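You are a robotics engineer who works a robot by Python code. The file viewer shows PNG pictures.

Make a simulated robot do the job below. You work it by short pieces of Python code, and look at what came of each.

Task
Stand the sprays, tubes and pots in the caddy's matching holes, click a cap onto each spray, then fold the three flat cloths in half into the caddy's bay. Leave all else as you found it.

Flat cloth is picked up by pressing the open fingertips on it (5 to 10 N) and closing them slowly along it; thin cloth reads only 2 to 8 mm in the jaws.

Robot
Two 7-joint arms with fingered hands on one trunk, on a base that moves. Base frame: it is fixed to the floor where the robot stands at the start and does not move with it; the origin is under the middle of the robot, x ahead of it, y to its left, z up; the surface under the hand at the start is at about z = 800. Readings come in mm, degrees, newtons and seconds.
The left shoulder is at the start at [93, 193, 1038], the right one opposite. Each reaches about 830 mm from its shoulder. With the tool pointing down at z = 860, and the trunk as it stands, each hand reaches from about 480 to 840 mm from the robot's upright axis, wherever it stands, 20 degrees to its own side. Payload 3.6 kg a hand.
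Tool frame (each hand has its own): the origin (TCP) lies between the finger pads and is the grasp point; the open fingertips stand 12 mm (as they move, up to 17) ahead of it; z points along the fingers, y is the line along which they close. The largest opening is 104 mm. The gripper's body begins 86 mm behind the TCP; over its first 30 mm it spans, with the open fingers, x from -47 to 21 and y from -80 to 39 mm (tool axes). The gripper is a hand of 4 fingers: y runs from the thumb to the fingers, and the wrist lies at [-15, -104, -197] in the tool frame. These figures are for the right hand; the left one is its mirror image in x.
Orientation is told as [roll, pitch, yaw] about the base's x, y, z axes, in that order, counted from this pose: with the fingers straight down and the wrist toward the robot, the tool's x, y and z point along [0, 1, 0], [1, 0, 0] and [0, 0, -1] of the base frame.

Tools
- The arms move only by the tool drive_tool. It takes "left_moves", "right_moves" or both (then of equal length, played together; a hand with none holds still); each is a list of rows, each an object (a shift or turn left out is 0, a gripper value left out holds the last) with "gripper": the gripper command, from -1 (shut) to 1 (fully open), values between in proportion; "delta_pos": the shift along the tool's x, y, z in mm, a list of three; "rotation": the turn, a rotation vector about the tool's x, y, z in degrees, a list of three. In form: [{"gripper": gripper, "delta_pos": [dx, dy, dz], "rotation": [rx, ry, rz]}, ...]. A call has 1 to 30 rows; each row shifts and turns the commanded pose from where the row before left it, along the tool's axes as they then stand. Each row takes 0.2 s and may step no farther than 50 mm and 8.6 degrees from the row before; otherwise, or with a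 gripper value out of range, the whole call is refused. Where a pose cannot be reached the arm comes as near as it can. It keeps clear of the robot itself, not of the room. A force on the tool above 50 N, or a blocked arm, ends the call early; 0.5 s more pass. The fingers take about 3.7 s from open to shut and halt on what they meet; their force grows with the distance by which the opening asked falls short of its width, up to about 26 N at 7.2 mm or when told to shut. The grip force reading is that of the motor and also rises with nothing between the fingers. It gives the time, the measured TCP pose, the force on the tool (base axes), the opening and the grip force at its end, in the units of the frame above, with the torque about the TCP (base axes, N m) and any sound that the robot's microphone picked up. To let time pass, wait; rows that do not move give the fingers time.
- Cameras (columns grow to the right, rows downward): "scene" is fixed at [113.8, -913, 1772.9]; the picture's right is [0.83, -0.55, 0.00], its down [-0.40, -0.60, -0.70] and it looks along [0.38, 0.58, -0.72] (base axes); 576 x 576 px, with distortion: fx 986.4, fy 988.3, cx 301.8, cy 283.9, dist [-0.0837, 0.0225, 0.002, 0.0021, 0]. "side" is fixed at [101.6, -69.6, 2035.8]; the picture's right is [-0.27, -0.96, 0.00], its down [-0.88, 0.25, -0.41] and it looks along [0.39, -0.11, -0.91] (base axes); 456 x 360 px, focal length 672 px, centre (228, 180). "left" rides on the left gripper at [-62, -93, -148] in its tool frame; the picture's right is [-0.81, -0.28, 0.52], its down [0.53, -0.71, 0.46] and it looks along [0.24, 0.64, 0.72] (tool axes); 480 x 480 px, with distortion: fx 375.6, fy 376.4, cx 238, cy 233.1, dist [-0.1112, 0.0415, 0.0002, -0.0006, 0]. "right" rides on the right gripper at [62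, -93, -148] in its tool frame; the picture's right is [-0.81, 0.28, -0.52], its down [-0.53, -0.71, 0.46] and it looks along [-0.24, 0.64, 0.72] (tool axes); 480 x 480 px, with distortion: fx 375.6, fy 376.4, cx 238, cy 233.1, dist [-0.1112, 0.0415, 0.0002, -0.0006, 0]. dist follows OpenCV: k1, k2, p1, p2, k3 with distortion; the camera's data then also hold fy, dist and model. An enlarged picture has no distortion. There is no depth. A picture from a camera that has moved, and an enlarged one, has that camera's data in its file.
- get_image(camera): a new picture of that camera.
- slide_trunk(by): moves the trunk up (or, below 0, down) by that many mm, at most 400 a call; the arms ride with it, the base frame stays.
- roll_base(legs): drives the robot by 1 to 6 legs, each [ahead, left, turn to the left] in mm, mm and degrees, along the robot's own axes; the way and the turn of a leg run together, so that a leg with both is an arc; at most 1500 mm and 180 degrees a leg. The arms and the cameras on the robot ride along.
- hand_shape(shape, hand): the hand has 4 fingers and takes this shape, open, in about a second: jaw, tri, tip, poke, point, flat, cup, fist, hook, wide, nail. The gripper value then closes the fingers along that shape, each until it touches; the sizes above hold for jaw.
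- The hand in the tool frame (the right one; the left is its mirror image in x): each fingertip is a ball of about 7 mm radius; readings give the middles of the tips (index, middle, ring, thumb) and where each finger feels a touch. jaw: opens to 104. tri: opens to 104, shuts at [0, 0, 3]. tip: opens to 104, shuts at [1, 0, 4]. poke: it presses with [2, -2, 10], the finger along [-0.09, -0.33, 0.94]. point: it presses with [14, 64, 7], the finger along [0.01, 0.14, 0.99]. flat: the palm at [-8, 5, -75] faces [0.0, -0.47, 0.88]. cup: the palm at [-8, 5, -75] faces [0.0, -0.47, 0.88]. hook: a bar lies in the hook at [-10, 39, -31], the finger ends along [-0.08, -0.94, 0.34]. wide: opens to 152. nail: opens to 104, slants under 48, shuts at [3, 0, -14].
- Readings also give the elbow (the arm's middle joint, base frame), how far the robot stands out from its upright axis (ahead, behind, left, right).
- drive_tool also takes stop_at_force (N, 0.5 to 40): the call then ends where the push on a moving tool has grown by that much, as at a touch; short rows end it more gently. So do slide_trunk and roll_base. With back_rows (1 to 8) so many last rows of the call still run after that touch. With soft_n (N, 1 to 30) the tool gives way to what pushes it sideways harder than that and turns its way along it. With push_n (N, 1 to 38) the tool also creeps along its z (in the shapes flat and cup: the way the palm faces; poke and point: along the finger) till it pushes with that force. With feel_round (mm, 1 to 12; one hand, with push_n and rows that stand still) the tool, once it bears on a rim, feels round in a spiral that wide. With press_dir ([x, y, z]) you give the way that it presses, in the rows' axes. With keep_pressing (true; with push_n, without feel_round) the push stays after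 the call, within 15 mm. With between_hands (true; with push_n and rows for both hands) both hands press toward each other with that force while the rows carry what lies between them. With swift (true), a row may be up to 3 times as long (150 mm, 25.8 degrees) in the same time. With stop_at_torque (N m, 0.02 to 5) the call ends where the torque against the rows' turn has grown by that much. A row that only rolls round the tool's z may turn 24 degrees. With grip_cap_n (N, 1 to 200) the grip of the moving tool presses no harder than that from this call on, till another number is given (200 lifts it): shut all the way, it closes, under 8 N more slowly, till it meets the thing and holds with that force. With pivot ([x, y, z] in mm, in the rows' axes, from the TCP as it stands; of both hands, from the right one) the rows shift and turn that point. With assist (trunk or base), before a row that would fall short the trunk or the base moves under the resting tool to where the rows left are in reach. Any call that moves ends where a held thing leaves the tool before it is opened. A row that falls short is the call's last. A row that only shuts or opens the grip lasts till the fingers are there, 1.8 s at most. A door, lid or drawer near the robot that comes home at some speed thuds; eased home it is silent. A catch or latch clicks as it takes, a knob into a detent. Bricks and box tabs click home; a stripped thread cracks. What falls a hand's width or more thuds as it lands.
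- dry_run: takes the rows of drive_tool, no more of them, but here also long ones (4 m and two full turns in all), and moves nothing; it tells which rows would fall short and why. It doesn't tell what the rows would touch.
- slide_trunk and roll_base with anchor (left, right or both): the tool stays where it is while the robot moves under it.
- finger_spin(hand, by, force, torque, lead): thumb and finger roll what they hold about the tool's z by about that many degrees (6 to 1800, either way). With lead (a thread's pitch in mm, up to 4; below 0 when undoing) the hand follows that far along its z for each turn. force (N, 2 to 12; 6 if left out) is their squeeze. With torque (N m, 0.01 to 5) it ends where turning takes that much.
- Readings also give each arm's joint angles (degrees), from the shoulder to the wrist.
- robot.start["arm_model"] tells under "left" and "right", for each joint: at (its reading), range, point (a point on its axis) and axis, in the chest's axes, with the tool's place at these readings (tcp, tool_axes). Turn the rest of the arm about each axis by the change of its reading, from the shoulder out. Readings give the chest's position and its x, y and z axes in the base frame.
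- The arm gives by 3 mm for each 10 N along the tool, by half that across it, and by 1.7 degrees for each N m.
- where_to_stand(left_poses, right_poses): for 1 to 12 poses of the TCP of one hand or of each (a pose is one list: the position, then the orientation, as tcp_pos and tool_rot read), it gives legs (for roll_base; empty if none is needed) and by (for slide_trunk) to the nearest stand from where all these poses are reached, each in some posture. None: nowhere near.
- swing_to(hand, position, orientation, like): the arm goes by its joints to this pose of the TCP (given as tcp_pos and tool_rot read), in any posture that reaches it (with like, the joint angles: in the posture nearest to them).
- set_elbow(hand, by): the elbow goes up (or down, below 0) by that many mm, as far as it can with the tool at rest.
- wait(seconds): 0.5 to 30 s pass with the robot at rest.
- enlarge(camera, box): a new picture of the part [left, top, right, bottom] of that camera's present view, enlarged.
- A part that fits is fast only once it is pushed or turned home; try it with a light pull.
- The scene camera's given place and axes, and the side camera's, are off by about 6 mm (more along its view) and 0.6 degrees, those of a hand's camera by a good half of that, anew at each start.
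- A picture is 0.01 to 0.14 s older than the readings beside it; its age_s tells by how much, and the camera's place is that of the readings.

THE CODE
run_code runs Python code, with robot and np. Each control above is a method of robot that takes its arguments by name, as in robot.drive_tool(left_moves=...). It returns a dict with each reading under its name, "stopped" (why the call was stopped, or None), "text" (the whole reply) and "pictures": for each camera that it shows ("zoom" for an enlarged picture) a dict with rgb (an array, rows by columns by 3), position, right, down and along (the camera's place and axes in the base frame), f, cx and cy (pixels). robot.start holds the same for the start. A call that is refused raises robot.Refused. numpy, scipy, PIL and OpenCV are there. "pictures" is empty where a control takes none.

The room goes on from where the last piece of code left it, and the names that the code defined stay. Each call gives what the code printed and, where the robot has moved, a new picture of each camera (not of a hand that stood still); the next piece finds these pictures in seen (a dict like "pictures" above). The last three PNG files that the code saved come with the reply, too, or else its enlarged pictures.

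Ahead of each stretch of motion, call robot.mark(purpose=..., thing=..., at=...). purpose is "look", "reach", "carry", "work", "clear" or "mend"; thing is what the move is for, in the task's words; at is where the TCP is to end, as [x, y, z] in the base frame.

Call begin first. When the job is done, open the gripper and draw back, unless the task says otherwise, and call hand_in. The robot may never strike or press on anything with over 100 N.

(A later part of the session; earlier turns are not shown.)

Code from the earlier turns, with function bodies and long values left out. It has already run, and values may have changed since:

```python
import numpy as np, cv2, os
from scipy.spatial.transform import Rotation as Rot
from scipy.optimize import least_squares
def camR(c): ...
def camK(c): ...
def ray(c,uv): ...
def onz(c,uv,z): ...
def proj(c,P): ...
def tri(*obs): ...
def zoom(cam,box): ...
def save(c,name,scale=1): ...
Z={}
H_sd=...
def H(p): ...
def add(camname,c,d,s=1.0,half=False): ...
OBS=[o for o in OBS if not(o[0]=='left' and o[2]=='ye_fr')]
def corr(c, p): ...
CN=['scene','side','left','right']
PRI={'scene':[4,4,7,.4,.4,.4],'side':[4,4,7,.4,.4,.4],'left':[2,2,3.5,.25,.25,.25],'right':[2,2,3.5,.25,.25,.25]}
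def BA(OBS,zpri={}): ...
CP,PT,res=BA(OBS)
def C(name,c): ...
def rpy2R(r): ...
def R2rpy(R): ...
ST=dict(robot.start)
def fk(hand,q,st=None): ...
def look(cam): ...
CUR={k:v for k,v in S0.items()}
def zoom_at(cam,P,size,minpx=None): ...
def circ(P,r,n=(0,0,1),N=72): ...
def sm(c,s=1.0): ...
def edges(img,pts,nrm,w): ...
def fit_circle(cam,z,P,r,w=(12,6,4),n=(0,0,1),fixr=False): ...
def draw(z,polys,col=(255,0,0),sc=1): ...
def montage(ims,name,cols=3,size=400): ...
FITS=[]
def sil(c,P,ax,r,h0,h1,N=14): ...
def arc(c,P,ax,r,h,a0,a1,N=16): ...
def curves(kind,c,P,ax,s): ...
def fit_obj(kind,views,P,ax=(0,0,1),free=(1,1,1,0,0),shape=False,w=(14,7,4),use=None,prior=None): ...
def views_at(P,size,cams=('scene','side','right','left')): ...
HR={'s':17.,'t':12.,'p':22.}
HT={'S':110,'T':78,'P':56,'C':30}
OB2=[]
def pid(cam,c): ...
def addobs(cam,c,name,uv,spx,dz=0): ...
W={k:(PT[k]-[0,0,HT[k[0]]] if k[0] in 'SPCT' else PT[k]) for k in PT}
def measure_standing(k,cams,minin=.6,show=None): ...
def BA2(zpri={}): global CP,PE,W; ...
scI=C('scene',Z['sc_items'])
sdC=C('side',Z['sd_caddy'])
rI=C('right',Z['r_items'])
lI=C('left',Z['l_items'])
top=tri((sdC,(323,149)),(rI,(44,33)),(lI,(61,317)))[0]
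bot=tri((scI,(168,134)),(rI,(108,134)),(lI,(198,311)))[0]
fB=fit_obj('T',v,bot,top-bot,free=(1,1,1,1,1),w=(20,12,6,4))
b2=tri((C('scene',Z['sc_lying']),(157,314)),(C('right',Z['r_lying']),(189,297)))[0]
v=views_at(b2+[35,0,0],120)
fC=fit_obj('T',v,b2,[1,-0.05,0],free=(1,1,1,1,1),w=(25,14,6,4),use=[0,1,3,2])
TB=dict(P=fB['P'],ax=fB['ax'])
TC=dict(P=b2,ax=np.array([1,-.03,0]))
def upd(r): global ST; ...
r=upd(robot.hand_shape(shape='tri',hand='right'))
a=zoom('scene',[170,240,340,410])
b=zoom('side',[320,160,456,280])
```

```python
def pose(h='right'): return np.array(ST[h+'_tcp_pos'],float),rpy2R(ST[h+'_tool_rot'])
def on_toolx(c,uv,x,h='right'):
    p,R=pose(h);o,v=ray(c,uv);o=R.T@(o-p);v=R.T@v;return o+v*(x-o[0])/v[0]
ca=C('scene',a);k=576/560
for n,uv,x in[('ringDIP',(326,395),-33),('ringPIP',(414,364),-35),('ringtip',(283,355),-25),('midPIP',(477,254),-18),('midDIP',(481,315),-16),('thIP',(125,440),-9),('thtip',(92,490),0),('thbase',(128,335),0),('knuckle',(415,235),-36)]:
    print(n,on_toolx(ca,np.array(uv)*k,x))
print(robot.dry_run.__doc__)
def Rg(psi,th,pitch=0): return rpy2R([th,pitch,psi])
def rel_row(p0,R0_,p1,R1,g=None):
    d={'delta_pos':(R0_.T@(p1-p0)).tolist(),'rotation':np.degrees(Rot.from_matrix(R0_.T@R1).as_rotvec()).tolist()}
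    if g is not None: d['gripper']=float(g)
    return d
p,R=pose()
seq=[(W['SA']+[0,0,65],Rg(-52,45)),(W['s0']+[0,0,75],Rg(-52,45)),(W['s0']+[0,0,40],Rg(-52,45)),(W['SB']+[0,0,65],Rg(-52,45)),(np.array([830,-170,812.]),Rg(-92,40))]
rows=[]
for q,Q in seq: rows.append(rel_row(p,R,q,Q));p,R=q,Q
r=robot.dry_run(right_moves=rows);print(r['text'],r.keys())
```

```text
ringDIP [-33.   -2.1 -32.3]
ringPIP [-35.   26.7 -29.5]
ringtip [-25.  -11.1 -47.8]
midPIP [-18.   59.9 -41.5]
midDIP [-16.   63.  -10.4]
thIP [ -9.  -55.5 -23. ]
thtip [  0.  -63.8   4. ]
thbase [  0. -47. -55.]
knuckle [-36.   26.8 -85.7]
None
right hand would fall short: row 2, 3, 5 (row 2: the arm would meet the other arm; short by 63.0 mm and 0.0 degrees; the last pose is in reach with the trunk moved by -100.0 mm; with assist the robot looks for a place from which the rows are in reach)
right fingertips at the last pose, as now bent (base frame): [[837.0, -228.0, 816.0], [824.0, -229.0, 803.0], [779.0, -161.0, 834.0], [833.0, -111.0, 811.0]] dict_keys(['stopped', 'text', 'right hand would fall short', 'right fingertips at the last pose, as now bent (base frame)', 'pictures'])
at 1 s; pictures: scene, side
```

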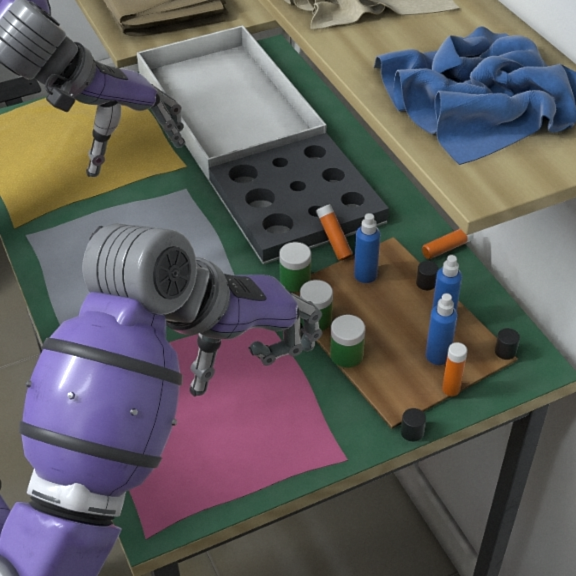

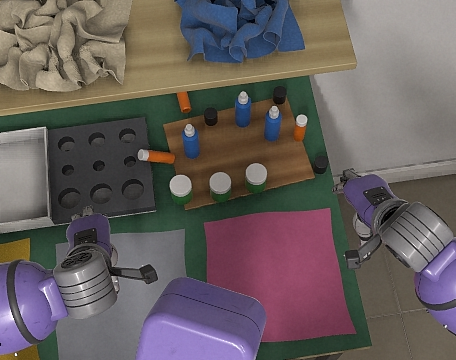

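```python
from scipy.spatial.transform import Slerp
A7=np.radians(-7.15); U=np.array([np.cos(A7),np.sin(A7),0]);V=np.array([-np.sin(A7),np.cos(A7),0]);EZ=np.array([0,0,1.])
def uvz(P): P=np.array(P,float);return np.stack([P@U,P@V,P[...,2]],-1)
def xyz(u,v,z): return U*u+V*v+EZ*z
for k in['s0','t0','p0','p2','cd_fr','cd_nr','bay_fr','bay_nr','sh_r','bd_fl','bd_nr']: print(k,uvz(W[k]))
def chain(pts,rads,n=5):
    o=[]
    for i in range(len(pts)-1):
        for t in np.linspace(0,1,n): o.append(np.r_[np.array(pts[i])*(1-t)+np.array(pts[i+1])*t,rads[i]*(1-t)+rads[i+1]*t])
    return o
def swing(pts,ytip):
    pts=np.array(pts,float);b=pts[0];d=pts[-1]-b;L=np.hypot(d[1],d[2]);a=np.arcsin(np.clip((ytip-b[1])/L,-1,1))-np.arctan2(d[1],d[2])
    q=pts-b;o=np.c_[q[:,0],q[:,1]*np.cos(a)+q[:,2]*np.sin(a),-q[:,1]*np.sin(a)+q[:,2]*np.cos(a)]+b
    o[:,2]+=np.linspace(0,1,len(o))*(pts[-1][2]-o[-1,2]);return o
def hand_spheres(w,shape='tri',hand='right'):
    y=w/2+7;S={}
    S['index']=chain(swing([(7,25,-88),(9,55,-42),(9.5,62,-12),(9.6,58.5,3.3)],y),[11,10,9,7])
    S['middle']=chain(swing([(-11,27,-90),(-10,60,-41),(-8.5,63,-10),(-8.3,58.7,4.5)],y),[11,10,9,7])
    S['ring']=chain([(-30,27,-86),(-28,27,-30),(-26,-2,-32),(-25,-7,-49)],[11,10,9,7]) if shape=='tri' else chain(swing([(-30,27,-86),(-29,55,-42),(-28,62,-14),(-28,59,0)],y),[11,10,9,7])
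    S['thumb']=chain(swing([(-3,-42,-100),(0,-47,-55),(0,-55,-23),(0,-59,2.2)],-y),[19,13,10,7])
    S['palm']=chain([(4,20,-94),(2,-45,-125)],[17,20])+chain([(-30,20,-94),(-28,-45,-125)],[17,20])+[np.array([-15,-62,-141,42])]
    S['cam']=[np.array([65,-100,-156,25])];S['wrist']=[np.array([-15,-104,-197,56])]
    A=np.vstack([np.array(v) for v in S.values()]);lab=sum([[k]*len(v) for k,v in S.items()],[])
    if hand=='left': A[:,0]*=-1
    return A,lab
OBJ={k:[W[k].copy(),EZ.copy()] for k in['SA','SB','SC','TA','PA','PB','PC','CA','CB','CC']};OBJ['TB']=[TB['P'],TB['ax']];OBJ['TC']=[TC['P'],TC['ax']]
SEG={'S':[(16,0,84),(9.6,84,110)],'T':[(11,0,78)],'P':[(21,0,56)],'C':[(14,0,30)]}
BOX={'shelf':([668,-340,1130],[940,900,1149]),'wall':([922,-2000,0],[2000,2000,3000]),'table':([285,-345,760],[875,545,799]),'caddy':([607,20,799],[808,215,827]),
 'bayN':([607,215,799],[611,545,845]),'bayF':([804,215,799],[808,545,845]),'bayR':([607,214,799],[808,218,845]),'bayL':([607,542,799],[808,546,845])}
def dists(P,skip=()):
    D={}
    for k,(b,a) in OBJ.items():
        if k in skip: continue
        h=(P-b)@a;rr=np.linalg.norm(P-b-np.outer(h,a),axis=1);dd=[]
        for r,h0,h1 in SEG[k[0]]:
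            dr=rr-r;dh=np.maximum(h0-h,h-h1);dd.append(np.hypot(np.maximum(dr,0),np.maximum(dh,0))+np.minimum(np.maximum(dr,dh),0))
        D[k]=np.min(dd,0)
    Q=uvz(P)
    for k,(lo,hi) in BOX.items():
        if k in skip: continue
        d=np.maximum(np.array(lo)-Q,Q-np.array(hi));D[k]=np.linalg.norm(np.maximum(d,0),axis=1)+np.minimum(d.max(1),0)
    if 'board' not in skip:
        d=np.maximum(np.array([588,-381,790])-P,P-np.array([790,-112,803.3]));D['board']=np.linalg.norm(np.maximum(d,0),axis=1)+np.minimum(d.max(1),0)
    return D
def clearance(poses,skip=(),held=None,shape='tri',hand='right',n=4,hskip=()):
    best={}
    for p,R,w in poses:
        A,lab=hand_spheres(w,shape,hand)
        for k,d in dists(A[:,:3]@R.T+p,skip).items():
            d=d-A[:,3];i=d.argmin()
            if d[i]<best.get(k,(1e9,))[0]: best[k]=(round(float(d[i])),lab[i])
        if held is not None:
            kind,b,a=held;pts=np.vstack([circ(b+a*h,r,a,12) for r,h0,h1 in SEG[kind] for h in np.linspace(h0,h1,6)])@R.T+p
            for k,d in dists(pts,tuple(skip)+tuple(hskip)).items():
                if d.min()<best.get('held-'+k,(1e9,))[0]: best['held-'+k]=(round(float(d.min())),'')
    return sorted([(v[0],k,v[1]) for k,v in best.items()])[:n]
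def w2g(w): return float(np.clip(w/51.5-1,-1,1))
def path(wps,start,blend=30,v=42,om=8.0,ease=(True,True),vend=6):
    # wps: (pos,R,width or None); returns sampled poses
    P=[np.array(start[0],float)]+[np.array(w[0],float) for w in wps];Rs=[start[1]]+[w[1] for w in wps];G=[start[2]]
    for w in wps: G.append(G[-1] if len(w)<3 or w[2] is None else w[2])
    n=len(P);Q=Rot.from_matrix(np.array(Rs)).as_quat()
    for i in range(1,n):
        if Q[i]@Q[i-1]<0: Q[i]*=-1
    X=np.c_[np.array(P),Q,np.array(G,float)];L=[max(np.linalg.norm(P[i+1]-P[i]),1e-3) for i in range(n-1)]
    D=[X[0]];lin=lambda a,b,N=40:[a+(b-a)*t for t in np.linspace(0,1,N)[1:]]
    for i in range(1,n-1):
        bl=blend[i-1] if hasattr(blend,'__len__') else blend
        a=X[i]+(X[i-1]-X[i])*min(bl/L[i-1],.5 if i>1 else .8);b=X[i]+(X[i+1]-X[i])*min(bl/L[i],.5 if i<n-2 else .8)
        D+=lin(D[-1],a);D+=[(1-t)**2*a+2*t*(1-t)*X[i]+t*t*b for t in np.linspace(0,1,30)[1:]]
    D+=lin(D[-1],X[-1]);D=np.array(D);Rr=Rot.from_quat(D[:,3:7])
    ds=np.maximum(np.maximum(np.linalg.norm(np.diff(D[:,:3],axis=0),axis=1)/v,np.degrees((Rr[:-1].inv()*Rr[1:]).magnitude())/om),np.abs(np.diff(D[:,7]))/9)+1e-9
    s=np.r_[0,np.cumsum(ds)];sm_=(s[1:]+s[:-1])/2;f0=vend/v
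    sp=np.ones_like(sm_)
    if ease[0]: sp=np.minimum(sp,np.sqrt(f0**2+sm_*.8))
    if ease[1]: sp=np.minimum(sp,np.sqrt(f0**2+(s[-1]-sm_)*.5))
    t=np.r_[0,np.cumsum(ds/sp)];N=max(1,int(np.ceil(t[-1])));tt=np.linspace(0,t[-1],N+1)[1:]
    Y=np.stack([np.interp(tt,t,D[:,j]) for j in range(8)],1)
    return [(y[:3],Rot.from_quat(y[3:7]).as_matrix(),y[7]) for y in Y]
def rows_of(ps,start,grip=True):
    p,R,w=start;rows=[]
    for q,Q,g in ps:
        rows.append(rel_row(p,R,q,Q,w2g(ps[-1][2] if grip=='end' else g) if grip and abs(g-w)>1e-3 else None));p,R,w=q,Q,g
    return rows
for k,done in(('SA',()),('SB',('SA',)),('SC',('SA','SB'))):
    for psi in(-100,-80,-65,-52,-35,-20,0):
        R=Rg(psi,45);g=OBJ[k][0]+[0,0,70]
        print(k,psi,clearance([(g-R[:,2]*d,R,52) for d in(0,20,40,70)],skip=(k,)+done))
```

```text
s0 [769.2 183.7 826.4]
t0 [710.  183.7 826.5]
p0 [648.9 183.8 826.5]
p2 [648.8  59.3 826.8]
cd_fr [807.   19.1 825.4]
cd_nr [606.9  19.8 826.1]
bay_fr [804.8 216.9 843.3]
bay_nr [606.4 216.4 844.3]
sh_r [ 667.6 -340.2 1147.6]
bd_fl [798.1 -15.  800.9]
bd_nr [ 631.2 -304.9  800.7]
SA -100 [(29, 'PB', 'ring'), (32, 'PA', 'ring'), (42, 'TB', 'thumb'), (49, 'shelf', 'cam')]
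SA -80 [(34, 'PB', 'ring'), (40, 'PA', 'ring'), (41, 'TB', 'thumb'), (51, 'CA', 'middle')]
SA -65 [(37, 'PB', 'ring'), (40, 'PA', 'thumb'), (43, 'TB', 'thumb'), (46, 'CA', 'middle')]
SA -52 [(39, 'PA', 'thumb'), (41, 'PB', 'ring'), (42, 'CA', 'middle'), (46, 'TB', 'thumb')]
SA -35 [(39, 'CA', 'middle'), (39, 'PA', 'thumb'), (39, 'SB', 'middle'), (50, 'PB', 'ring')]
SA -20 [(29, 'SB', 'middle'), (39, 'CA', 'middle'), (39, 'PA', 'thumb'), (39, 'SC', 'palm')]
SA 0 [(10, 'SB', 'palm'), (26, 'shelf', 'wrist'), (37, 'SC', 'palm'), (38, 'CA', 'ring')]
SB -100 [(-10, 'SC', 'middle'), (26, 'shelf', 'cam'), (37, 'CA', 'thumb'), (47, 'TA', 'middle')]
SB -80 [(-14, 'SC', 'middle'), (33, 'shelf', 'cam'), (39, 'CA', 'thumb'), (41, 'TA', 'middle')]
SB -65 [(-16, 'SC', 'ring'), (32, 'TA', 'ring'), (39, 'shelf', 'cam'), (44, 'CA', 'thumb')]
SB -52 [(-15, 'SC', 'ring'), (26, 'TA', 'palm'), (40, 'shelf', 'cam'), (46, 'CB', 'middle')]
SB -35 [(-12, 'SC', 'ring'), (29, 'TA', 'palm'), (35, 'shelf', 'cam'), (46, 'CB', 'ring')]
SB -20 [(-5, 'SC', 'thumb'), (27, 'shelf', 'cam'), (33, 'TA', 'palm'), (43, 'CB', 'ring')]
SB 0 [(-8, 'SC', 'thumb'), (26, 'shelf', 'cam'), (39, 'TA', 'palm'), (45, 'CB', 'ring')]
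SC -100 [(-7, 'TA', 'middle'), (39, 'shelf', 'cam'), (49, 'PC', 'ring'), (54, 'board', 'middle')]
SC -80 [(-9, 'TA', 'middle'), (54, 'board', 'middle'), (55, 'PC', 'thumb'), (58, 'table', 'middle')]
SC -65 [(-10, 'TA', 'ring'), (54, 'PC', 'thumb'), (54, 'board', 'middle'), (55, 'CB', 'middle')]
SC -52 [(-14, 'TA', 'ring'), (50, 'CB', 'middle'), (54, 'board', 'middle'), (55, 'PC', 'thumb')]
SC -35 [(-7, 'TA', 'ring'), (46, 'CB', 'middle'), (54, 'board', 'middle'), (57, 'PC', 'thumb')]
SC -20 [(-7, 'TA', 'ring'), (42, 'CB', 'middle'), (49, 'shelf', 'cam'), (54, 'board', 'middle')]
SC 0 [(-1, 'TA', 'ring'), (32, 'shelf', 'cam'), (43, 'CB', 'middle'), (54, 'board', 'middle')]
at 1 s; pictures: none, as the robot has not moved
```

```python
def best_grasp(k,done,h,w,ths=(30,35,40,45,50),psis=range(-110,41,10),top=6):
    out=[]
    for th in ths:
        for psi in psis:
            R=Rg(psi,th);g=OBJ[k][0]+[0,0,h]
            cl=clearance([(g+EZ*d,R,w) for d in(0,20,45)],skip=(k,)+tuple(done),n=2)
            out.append((cl[0][0],th,psi,cl))
    out.sort(key=lambda t:-t[0])
    for o in out[:top]: print(k,o)
best_grasp('SC',('SA',),72,50,ths=(25,30,35,40,45,55,65))
best_grasp('SB',('SA',),72,50,ths=(25,30,35,40,45,55,65))
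best_grasp('SB',('SA',),72,50,ths=(-45,-35))
best_grasp('SC',('SA','SB'),72,50,ths=(-45,-35))
best_grasp('TA',('SA',),64,42)
```

```text
SC (10, 40, 20, [(10, 'SB', 'index'), (10, 'TA', 'thumb')])
SC (9, 35, 10, [(9, 'TA', 'ring'), (15, 'SB', 'index')])
SC (9, 35, 20, [(9, 'SB', 'index'), (12, 'TA', 'thumb')])
SC (8, 40, 10, [(8, 'TA', 'ring'), (15, 'SB', 'index')])
SC (8, 45, 20, [(8, 'TA', 'thumb'), (11, 'SB', 'index')])
SC (7, 30, 20, [(7, 'shelf', 'wrist'), (9, 'SB', 'index')])
SB (10, 65, 40, [(10, 'SC', 'thumb'), (22, 'wall', 'wrist')])
SB (9, 40, 40, [(9, 'SC', 'thumb'), (14, 'shelf', 'wrist')])
SB (9, 45, 40, [(9, 'SC', 'thumb'), (27, 'shelf', 'wrist')])
SB (9, 55, 40, [(9, 'SC', 'thumb'), (33, 'wall', 'wrist')])
SB (6, 40, 30, [(6, 'SC', 'thumb'), (14, 'shelf', 'wrist')])
SB (6, 45, 30, [(6, 'SC', 'thumb'), (28, 'shelf', 'wrist')])
SB (16, -45, 20, [(16, 'shelf', 'wrist'), (18, 'SC', 'thumb')])
SB (15, -45, 30, [(15, 'SC', 'thumb'), (22, 'shelf', 'wrist')])
SB (13, -45, 40, [(13, 'SC', 'thumb'), (25, 'shelf', 'wrist')])
SB (10, -45, 10, [(10, 'shelf', 'wrist'), (22, 'SC', 'thumb')])
SB (5, -45, 0, [(5, 'shelf', 'wrist'), (27, 'SC', 'thumb')])
SB (4, -45, -70, [(4, 'shelf', 'wrist'), (20, 'wall', 'wrist')])
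SC (28, -45, 10, [(28, 'TA', 'thumb'), (34, 'shelf', 'wrist')])
SC (23, -45, 20, [(23, 'TA', 'thumb'), (45, 'shelf', 'wrist')])
SC (23, -35, 20, [(23, 'TA', 'thumb'), (23, 'shelf', 'wrist')])
SC (22, -45, 0, [(22, 'shelf', 'wrist'), (34, 'TA', 'thumb')])
SC (17, -45, 30, [(17, 'TA', 'thumb'), (53, 'shelf', 'wrist')])
SC (17, -35, 30, [(17, 'TA', 'thumb'), (28, 'shelf', 'wrist')])
TA (35, 30, -30, [(35, 'SC', 'thumb'), (42, 'shelf', 'cam')])
TA (35, 35, -30, [(35, 'SC', 'thumb'), (48, 'shelf', 'cam')])
TA (35, 40, -30, [(35, 'SC', 'thumb'), (50, 'board', 'middle')])
TA (34, 45, -30, [(34, 'SC', 'thumb'), (49, 'board', 'middle')])
TA (34, 50, -30, [(34, 'SC', 'thumb'), (49, 'CC', 'ring')])
TA (31, 45, -20, [(31, 'SC', 'index'), (49, 'board', 'middle')])
at 1 s; pictures: none, as the robot has not moved
```

```python
def dry(right=None,left=None):
    kw={}
    n=max(len(right or []),len(left or []))
    for h,seq in(('right',right),('left',left)):
        if seq:
            p,R=pose(h);rows=[]
            for w in list(seq)+[seq[-1]]*(n-len(seq)): rows.append(rel_row(p,R,np.array(w[0],float),w[1]));p,R=np.array(w[0],float),w[1]
            kw[h+'_moves']=rows
    print(robot.dry_run(**kw)['text'])
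CT=np.array([.3,0,3.])
LP=(np.array([470,340,1000.]),Rg(0,0))
Rs=Rg(-52,45)
dry([(W['SA']+[0,0,70],Rs),(W['s0']+[0,0,80],Rs),(W['s0']+[0,0,44],Rs),(W['s0']+[0,0,110],Rs),(W['TA']+[0,0,64],Rg(-35,45)),(W['t0']+[0,0,38],Rs),(W['SB']+[0,0,70],Rs),(W['CB']+[0,0,22],Rs),(W['CC']+[0,0,22],Rs),(W['PA']+[0,0,45],Rg(-52,25)),(W['p0']+[0,0,20],Rg(-52,25))],[LP])
for th in(20,30,40,50):
    dry([(W['SA']+[0,0,70],Rs),(np.array([835,-170,812.]),Rg(-92,th))],[LP])
```

```text
every row is in reach
left fingertips at the last pose, as now bent (base frame): [[528.0, 334.0, 997.0], [529.0, 351.0, 996.0], [530.0, 368.0, 1000.0], [411.0, 340.0, 998.0]]
right fingertips at the last pose, as now bent (base frame): [[710.0, 62.0, 848.0], [698.0, 51.0, 839.0], [628.0, 80.0, 881.0], [631.0, 149.0, 845.0]]
right hand would fall short: row 2 (row 2: the arm is stretched; short by 39.0 mm and 13.0 degrees; no clear posture reaches the last pose from here; it does with the base 100.0 mm ahead and 0.0 to the left and the trunk moved by -150.0; with assist the robot looks for a place from which the rows are in reach)
left fingertips at the last pose, as now bent (base frame): [[528.0, 334.0, 997.0], [529.0, 351.0, 996.0], [530.0, 368.0, 1000.0], [411.0, 340.0, 998.0]]
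right fingertips at the last pose, as now bent (base frame): [[842.0, -228.0, 812.0], [826.0, -229.0, 805.0], [795.0, -162.0, 850.0], [838.0, -111.0, 810.0]]
right hand would fall short: row 2 (row 2: the arm is stretched; short by 27.0 mm and 8.0 degrees; no clear posture reaches the last pose from here; it does with the base 100.0 mm ahead and 0.0 to the left; with assist the robot looks for a place from which the rows are in reach)
left fingertips at the last pose, as now bent (base frame): [[528.0, 334.0, 997.0], [529.0, 351.0, 996.0], [530.0, 368.0, 1000.0], [411.0, 340.0, 998.0]]
right fingertips at the last pose, as now bent (base frame): [[842.0, -228.0, 814.0], [827.0, -229.0, 804.0], [789.0, -161.0, 843.0], [838.0, -111.0, 810.0]]
right hand would fall short: row 2 (row 2: the arm is stretched; short by 16.0 mm and 4.0 degrees; the last pose is in reach with the trunk moved by -100.0 mm; with assist the robot looks for a place from which the rows are in reach)
left fingertips at the last pose, as now bent (base frame): [[528.0, 334.0, 997.0], [529.0, 351.0, 996.0], [530.0, 368.0, 1000.0], [411.0, 340.0, 998.0]]
right fingertips at the last pose, as now bent (base frame): [[842.0, -228.0, 815.0], [829.0, -229.0, 803.0], [784.0, -161.0, 834.0], [838.0, -111.0, 810.0]]
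right hand would fall short: row 2 (row 2: the arm is stretched; short by 5.0 mm and 1.0 degrees; the last pose is in reach with the trunk moved by -50.0 mm; with assist the robot looks for a place from which the rows are in reach)
left fingertips at the last pose, as now bent (base frame): [[528.0, 334.0, 997.0], [529.0, 351.0, 996.0], [530.0, 368.0, 1000.0], [411.0, 340.0, 998.0]]
right fingertips at the last pose, as now bent (base frame): [[841.0, -228.0, 817.0], [830.0, -229.0, 803.0], [781.0, -161.0, 825.0], [839.0, -111.0, 811.0]]
at 1 s; pictures: scene, side
```

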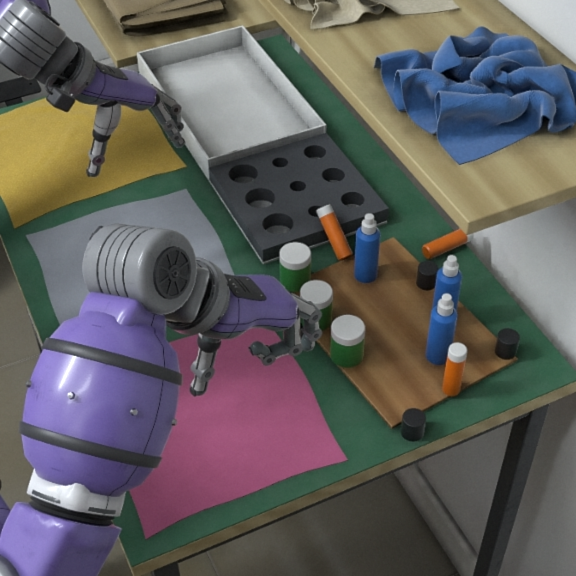

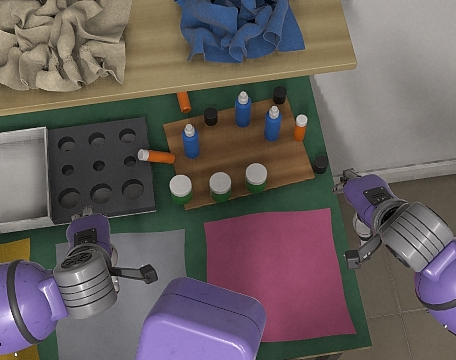

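```python
WID={'right':103,'left':103}
def cur(h='right'): p,R=pose(h);return p,R,WID[h]
def brief(r,hs=('right',)):
    s='t=%.1f stopped=%s'%(r['time_s'],r['stopped'])
    for h in hs:
        s+='\n %s p=%s rot=%s F=%s T=%s w=%s gf=%s elbow=%s q=%s'%(h,r[h+'_tcp_pos'],r[h+'_tool_rot'],r[h+'_ft_force'],r[h+'_torque'],r[h+'_gripper_width'],r[h+'_gripper_force'],r[h+'_elbow'],r[h+'_joint angles'])
    known=set(robot.start.keys())
    s+=''.join('\n  %s: %s'%(k,v) for k,v in r.items() if k not in known)
    first=r['text'].split('time_s')[0].strip()
    if first: s+='\n  '+first
    print(s)
def move(right=None,left=None,grip=True,**kw):
    rows={h:rows_of(ps,cur(h),grip) for h,ps in(('right',right),('left',left)) if ps}
    n=max(len(v) for v in rows.values())
    for h in rows: rows[h]+=[{'delta_pos':[0,0,0]}]*(n-len(rows[h]))
    for i in range(0,n,30):
        r=upd(robot.drive_tool(**{h+'_moves':v[i:i+30] for h,v in rows.items()},**kw))
        if r['stopped']: break
    for h,ps in(('right',right),('left',left)):
        if ps and grip: WID[h]=ps[-1][2]
    brief(r,tuple(rows));return r
def tcp_for(pt,R): return np.array(pt,float)-R@CT
g=tcp_for(W['SA']+[0,0,70],Rs);pre=g-Rs[:,2]*50
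pr=path([(pre-Rs[:,2]*70+[0,0,5],Rs,62),(pre,Rs,56)],cur(),blend=60)
pl=path([LP],cur('left'),v=30)
print(len(pr),len(pl),clearance(pr))
robot.mark(purpose='reach',thing='spray',at=g.tolist())
r=move(pr,pl); print(pre)
```

```text
13 13 [(29, 'SA', 'index'), (51, 'PB', 'ring'), (52, 'PA', 'thumb'), (56, 'SB', 'middle')]
t=4.0 stopped=None
 right p=[679.9, -180.2, 910.7] rot=[44.9, -0.1, -51.8] F=[0.0, 0.3, 0.3] T=[-0.03, 0.02, -0.03] w=56.0 gf=0.1 elbow=[314.0, -397.0, 1126.0] q=[-28.7, 134.8, 56.4, 106.9, 42.7, -57.5, 150.4]
 left p=[470.4, 340.6, 1000.1] rot=[0.0, 0.1, -0.1] F=[0.1, -0.2, 0.0] T=[0.02, 0.02, 0.02] w=103.6 gf=0.1 elbow=[154.0, 499.0, 1063.0] q=[139.4, 83.1, -72.2, 118.9, 85.0, -86.5, 35.5]
  left joints allow a turn about the tool's z of: [140.0, -70.0]
  right joints allow a turn about the tool's z of: [80.0, -90.0]
[ 679.7 -179.9  910.6]
at 4 s; pictures: scene, right, left, side
```

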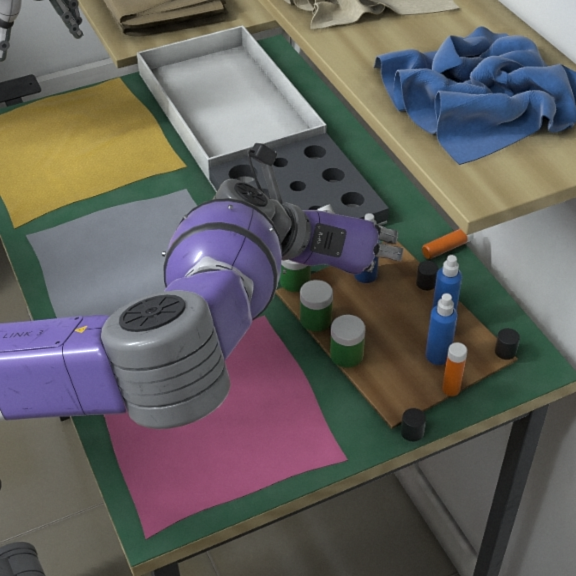

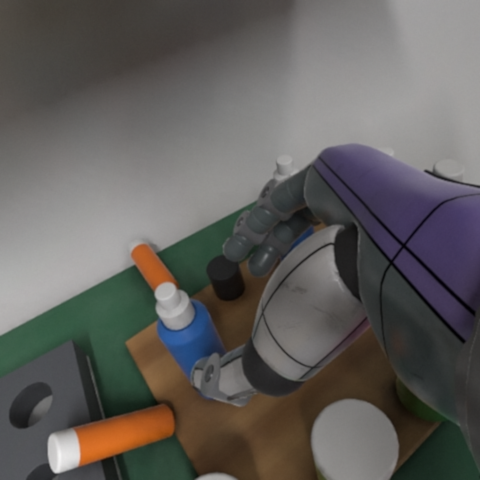

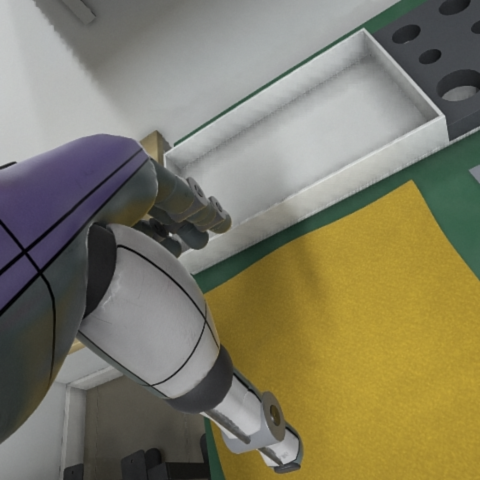

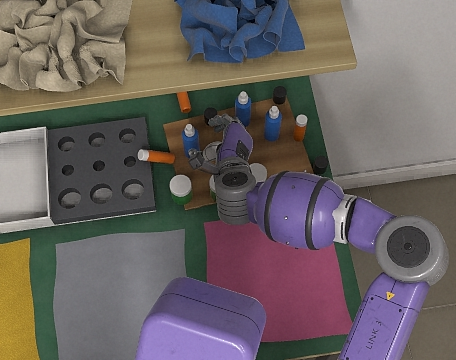

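```python
def measure_holes(cam,ks,minin=.7,show=None):
    for k in ks:
        z=zoom_at(cam,W[k],HR[k[0]]*3.6)
        if z is None: continue
        f=fit_circle(cam,z,W[k],HR[k[0]],w=(22,12,6,4),fixr=True)
        if f is None: continue
        print(k,cam,round(f['inl'],2),f['P']-W[k])
        if show is not None: show.append(draw(z,[f['pts']]))
        if f['inl']>=minin: addobs(cam,z,k,f['uv'],.6)
def measure_standing(k,cams,minin=.6,show=None,w=(22,12,6,4)):
    h=HT[k[0]]
    for n,z in views_at(W[k]+[0,0,h/2],h+45,cams):
        f=fit_obj(k[0],[(n,z)],W[k],w=w); 
        if show is not None: show+=f['ims']
        print(k,n,f['inl'],f['P']-W[k])
        if f['inl'][0]>=minin:
            c=C(n,z)
            addobs(n,z,k,proj(c,f['P'])[0],.7,0); addobs(n,z,k,proj(c,f['P']+[0,0,h])[0],.7,h)
ims=[]
measure_holes('right',['s2'],show=ims);measure_holes('left',['s0','t0','p0'],show=ims)
for k in('SA','CA','PB'): measure_standing(k,['right'],show=ims)
montage(ims,'a.png',4,400)
```

```text
SA right [0.0] [0. 0. 0.]
CA right [0.0] [0. 0. 0.]
PB right [0.0] [0. 0. 0.]
at 4 s; pictures: a.png
```

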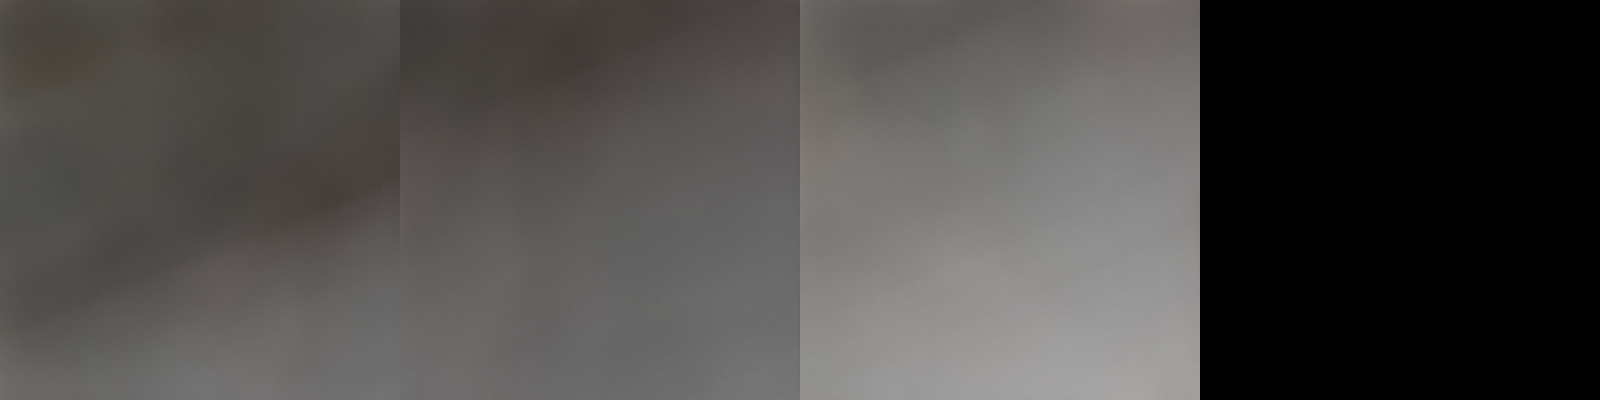

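```python
for k_,v_ in seen.items():
    if k_ in CUR: CUR[k_]=v_
CURT={'left':ST['time_s'],'right':ST['time_s']}
_zoom_at=zoom_at
def zoom_at(cam,P,size,minpx=None):
    if cam in CURT and CURT[cam]!=ST['time_s']:
        CUR[cam]=look(cam);CURT[cam]=ST['time_s']
    return _zoom_at(cam,P,size,minpx)
ims=[]
measure_holes('right',['s2'],show=ims);measure_holes('left',['s0','t0','p0'],show=ims)
for k in('SA','CA','PB'): measure_standing(k,['right'],show=ims)
montage(ims,'a.png',4,400)
```

```text
s2 right 0.93 [2.1 3.7 0.4]
s0 left 0.94 [ 0.  -1.1 -0.4]
t0 left 1.0 [-0.  -1.1 -0.4]
p0 left 0.78 [ 0.1 -1.4 -0.4]
SA right [0.79] [-0.4  2.5  3.7]
CA right [0.87] [2.1 2.5 0.9]
PB right [0.65] [0.9 2.3 2.9]
at 4 s; pictures: a.png
```

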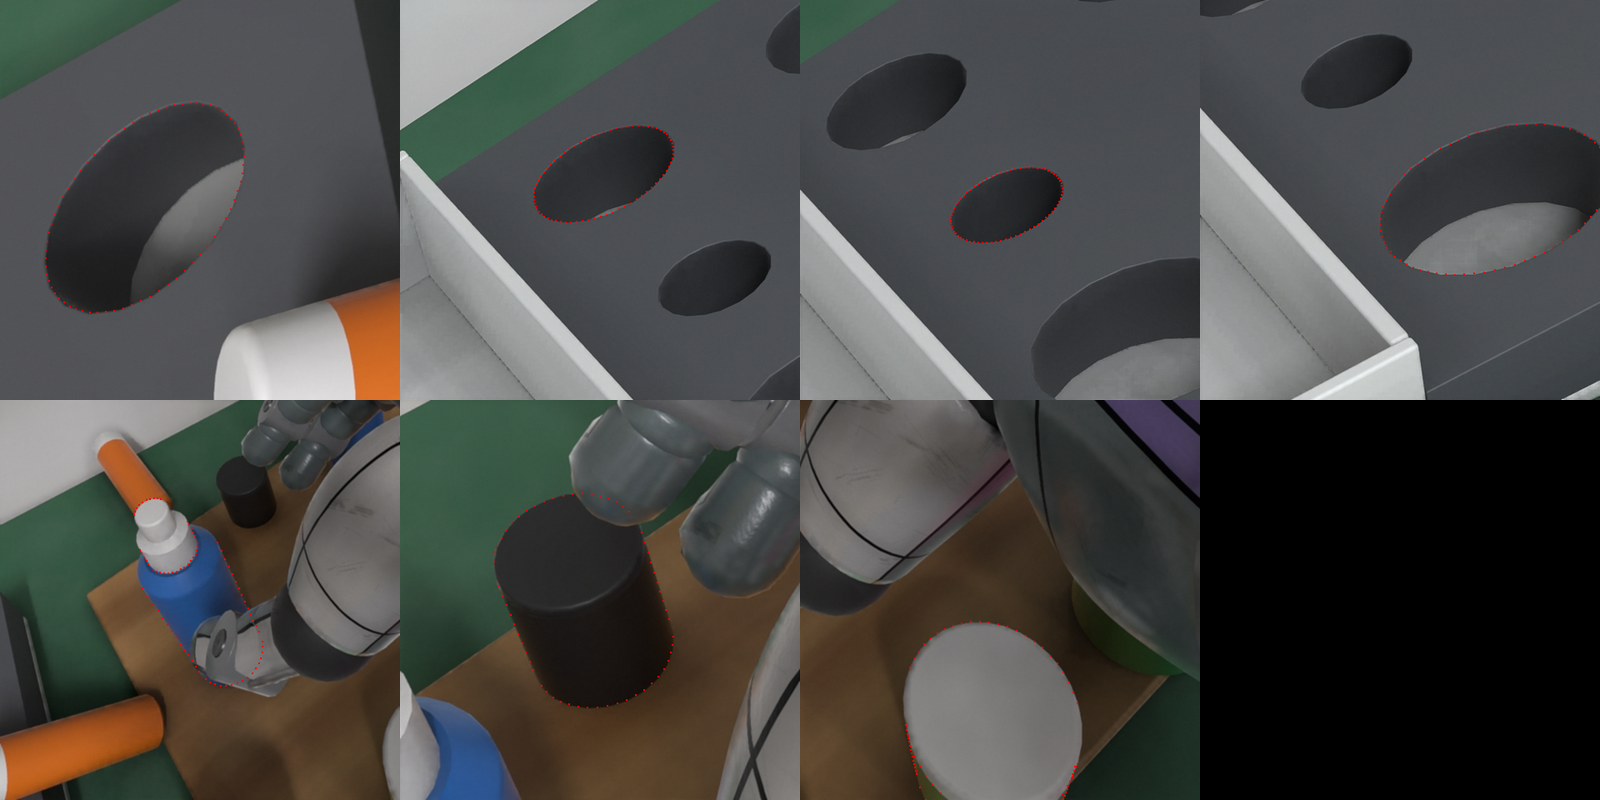

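```python
Wold={k:v.copy() for k,v in W.items()}
BA2()
for k in('SA','TA','CA','s0','s2','p0'): print(k,W[k],W[k]-Wold[k])
with np.printoptions(precision=2): print(np.array(list(PE.values())))
c=C('right',CUR['right']);p,R=pose()
tips=np.array(ST['right_fingertips'])@R.T+p;print(ST['right_fingertips'])
ims=[]
for cam in('right','side','scene'):
    z=zoom_at(cam,p,130);c=C(cam,z)
    ims.append(draw(z,[proj(c,circ(t,7,t-c['position'],30)) for t in tips]))
montage(ims,'a.png',3,560)
```

```text
scene [ 3.78  1.78 -1.87 -0.19  0.51  0.38] +- [1.84 1.63 1.63 0.06 0.07 0.07]
side [ 2.04 -2.14 -8.47  0.05  0.4  -0.07] +- [1.67 1.68 2.08 0.07 0.07 0.08]
left [ 0.02 -1.21  6.01 -0.02 -0.07  0.23] +- [1.15 1.09 1.89 0.11 0.09 0.09]
right [ 0.82 -0.12 -7.3  -0.25 -0.2  -0.07] +- [0.8  0.75 1.98 0.08 0.08 0.09]
rms 0.3748895341139397 sd point [1.64 1.01 1.62] big []
SA [ 710.2 -156.4  805. ] [0.8 0.3 1.7]
TA [ 683.4 -377.   804.7] [1.4 0.1 1.4]
CA [ 772.  -213.   804.3] [1.1 0.4 1.7]
s0 [786.3  87.1 828.3] [0.2 0.6 1.9]
s2 [771.1 -36.4 828.3] [0.6 0.5 1.8]
p0 [666.8 101.8 828.5] [0.1 0.2 2. ]
[[-0.12  0.17  0.02  0.01  0.03 -0.  ]
 [ 0.12 -0.24  0.1  -0.01 -0.04  0.02]
 [-0.1  -0.12 -0.56 -0.01  0.04  0.03]
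 [ 0.15  0.12  0.41 -0.01 -0.06 -0.03]]
[[9.0, 34.7, 3.1], [-7.9, 35.5, 4.0], [-24.9, -7.5, -56.4], [0.0, -36.0, 2.8]]
at 4 s; pictures: a.png
```

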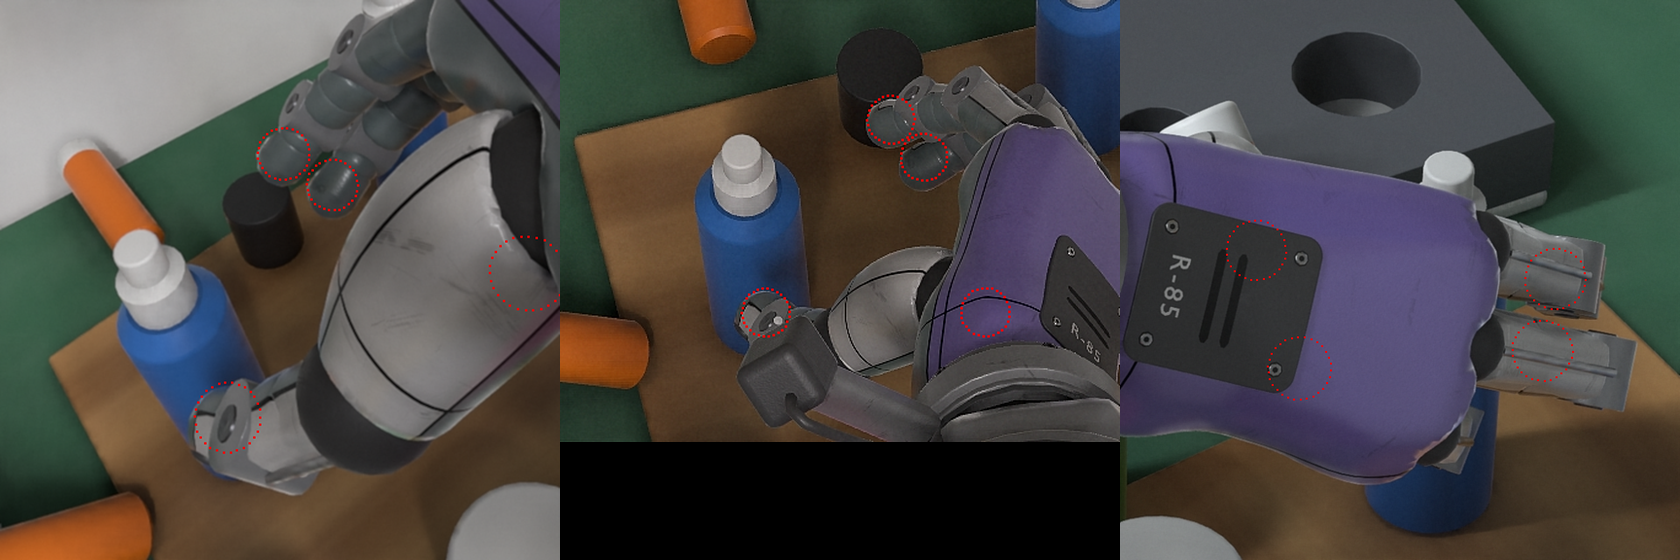

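```python
def sync():
    for k in OBJ:
        if k in W and k not in MOVED: OBJ[k][0]=W[k].copy()
MOVED=set();sync()
def close(h='right',cap=15,n=1):
    r=upd(robot.drive_tool(**{h+'_moves':[{'gripper':-1}]*n},grip_cap_n=cap));WID[h]=r[h+'_gripper_width'];brief(r,(h,));print(r[h+'_fingertips']);return r
g=tcp_for(W['SA']+[0,0,68],Rs)
pr=path([(g,Rs,44)],cur(),v=20)
r=move(pr);print(g)
r=close()
```

```text
t=5.5 stopped=None
 right p=[708.8, -157.7, 874.9] rot=[45.3, 0.1, -52.3] F=[0.4, 0.2, -0.1] T=[-0.02, 0.02, -0.03] w=44.8 gf=0.2 elbow=[343.0, -376.0, 1085.0] q=[-40.9, 139.3, 65.3, 98.6, 37.9, -58.8, 149.6]
  right joints allow a turn about the tool's z of: [50.0, -80.0]
[ 708.4 -157.8  874.9]
t=7.2 stopped=None
 right p=[708.9, -157.7, 874.5] rot=[45.2, 0.1, -52.3] F=[0.0, 0.2, 0.1] T=[-0.03, 0.0, -0.02] w=26.6 gf=14.7 elbow=[343.0, -376.0, 1084.0] q=[-40.9, 139.3, 65.3, 98.7, 37.9, -58.8, 149.6]
  left_mean force: [-0.06, -0.2, -0.1]
  right_mean force: [0.0, 0.11, 0.15]
  right_touch: [[7.5, 15.3, 2.9], [-9.0, 14.7, 3.7], None, [0.0, -15.9, 2.4]]
  right joints allow a turn about the tool's z of: [50.0, -80.0]
[[7.5, 19.3, 3.6], [-8.7, 19.9, 2.4], [-24.3, -7.1, -60.5], [0.2, -20.4, 2.5]]
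at 7 s; pictures: scene, right, side
```

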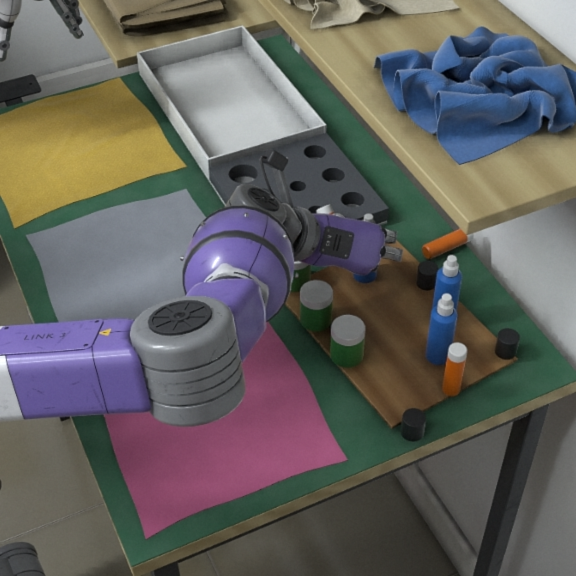

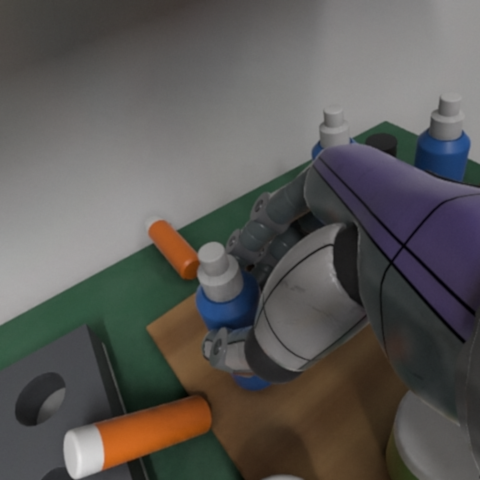

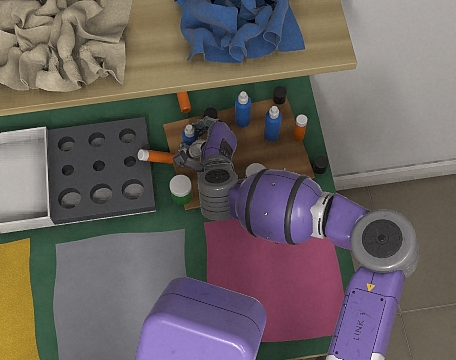

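```python
def held_fit(k,guess=None,cams=('right','side','scene'),w=(16,9,5,4),name='a.png',free=(1,1,1,1,1)):
    p,R=pose();b,a=guess or HELD[1:];b=R@b+p;a=R@a;h=HT[k[0]]
    v=views_at(b+a*h/2,h+40,cams);f=fit_obj(k[0],v,b,a,free=free,w=w)
    print('fit',f['P'],'tilt',np.degrees(f['ax'][:2]),'inl',f['inl'],'shift',f['P']-b)
    if name: montage(f['ims'],name,len(v),560)
    return (k[0],R.T@(f['P']-p),R.T@f['ax']),f
def set_held(k):
    global HELD
    p,R=pose();HELD=(k[0],R.T@(OBJ[k][0]-p),R.T@OBJ[k][1]);MOVED.add(k)
def upright(R,a):
    v=R@a;ax=np.cross(v,EZ);s=np.linalg.norm(ax)
    return Rot.from_rotvec(ax/max(s,1e-9)*np.arctan2(s,v@EZ)).as_matrix()@R
def place_pose(B,R):
    R=upright(R,HELD[2]);return np.array(B,float)-R@HELD[1],R
set_held('SA')
HELD,f=held_fit('SA')
hov,Rh=place_pose(W['s0']+[0,0,7],Rs)
p,R=pose()
pr=path([(p+[8,0,42],R),(xyz(768,30,hov[2]+12),Rh),(hov+[0,0,10],Rh),(hov,Rh)],cur(),blend=[22,60,12],v=36)
print(len(pr),clearance(pr[2:],skip=('SA',),held=HELD,n=6))
```

```text
fit [ 708.9 -155.9  805. ] tilt [ 0.2 -0.1] inl [0.75, 0.62, 0.39] shift [-1.3  0.5  0. ]
11 [(8, 'held-caddy', ''), (14, 'held-bayR', ''), (22, 'held-TB', ''), (31, 'held-bayF', ''), (36, 'held-table', ''), (36, 'shelf', 'cam')]
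at 7 s; pictures: a.png
```

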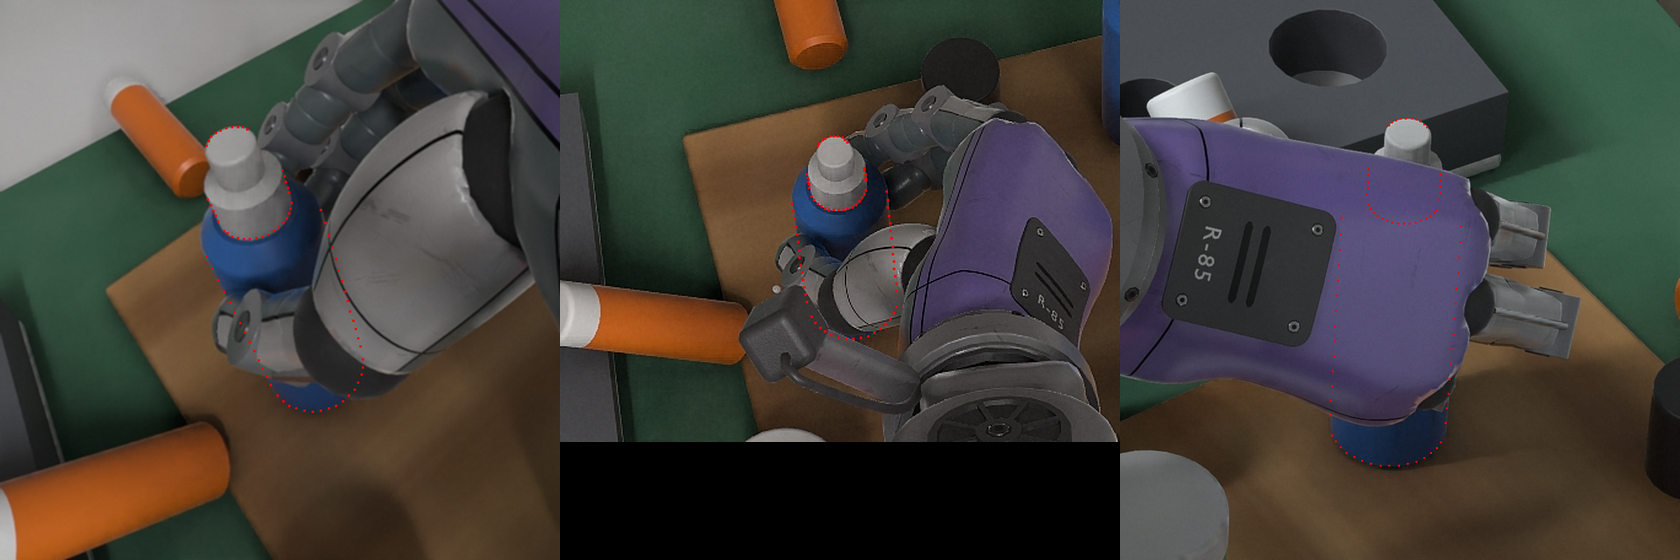

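```python
robot.mark(purpose='carry',thing='spray',at=(hov-[0,0,32]).tolist())
r=move(pr,grip=False);print(hov)
H2,f=held_fit('SA',cams=('right','side','scene','left'))
print(f['P']-W['s0'])
```

```text
t=8.7 stopped=None
 right p=[741.3, -110.4, 916.5] rot=[44.9, 0.0, -51.9] F=[0.3, 0.3, -0.7] T=[-0.02, 0.02, -0.04] w=26.0 gf=14.9 elbow=[369.0, -340.0, 1046.0] q=[-52.3, 146.7, 88.8, 88.2, 38.8, -68.4, 133.4]
  right_touch: [[7.4, 15.0, 3.2], [-9.2, 14.4, 4.2], None, [0.3, -16.1, 1.9]]
  right hand out of reach, approached as far as the arm can: row 4 (row 4: joint 2 at its end (1 is at the shoulder); short by 17.0 mm and 0.0 degrees)
  right joints allow a turn about the tool's z of: [0.0, -140.0]
[786.   85.4 904.8]
fit [ 742.  -109.6  846.3] tilt [-0.4  0.7] inl [0.75, 0.76, 0.45] shift [ 0.9 -0.7 -0.7]
[ -44.3 -196.7   18. ]
at 9 s; pictures: scene, right, side, a.png
```

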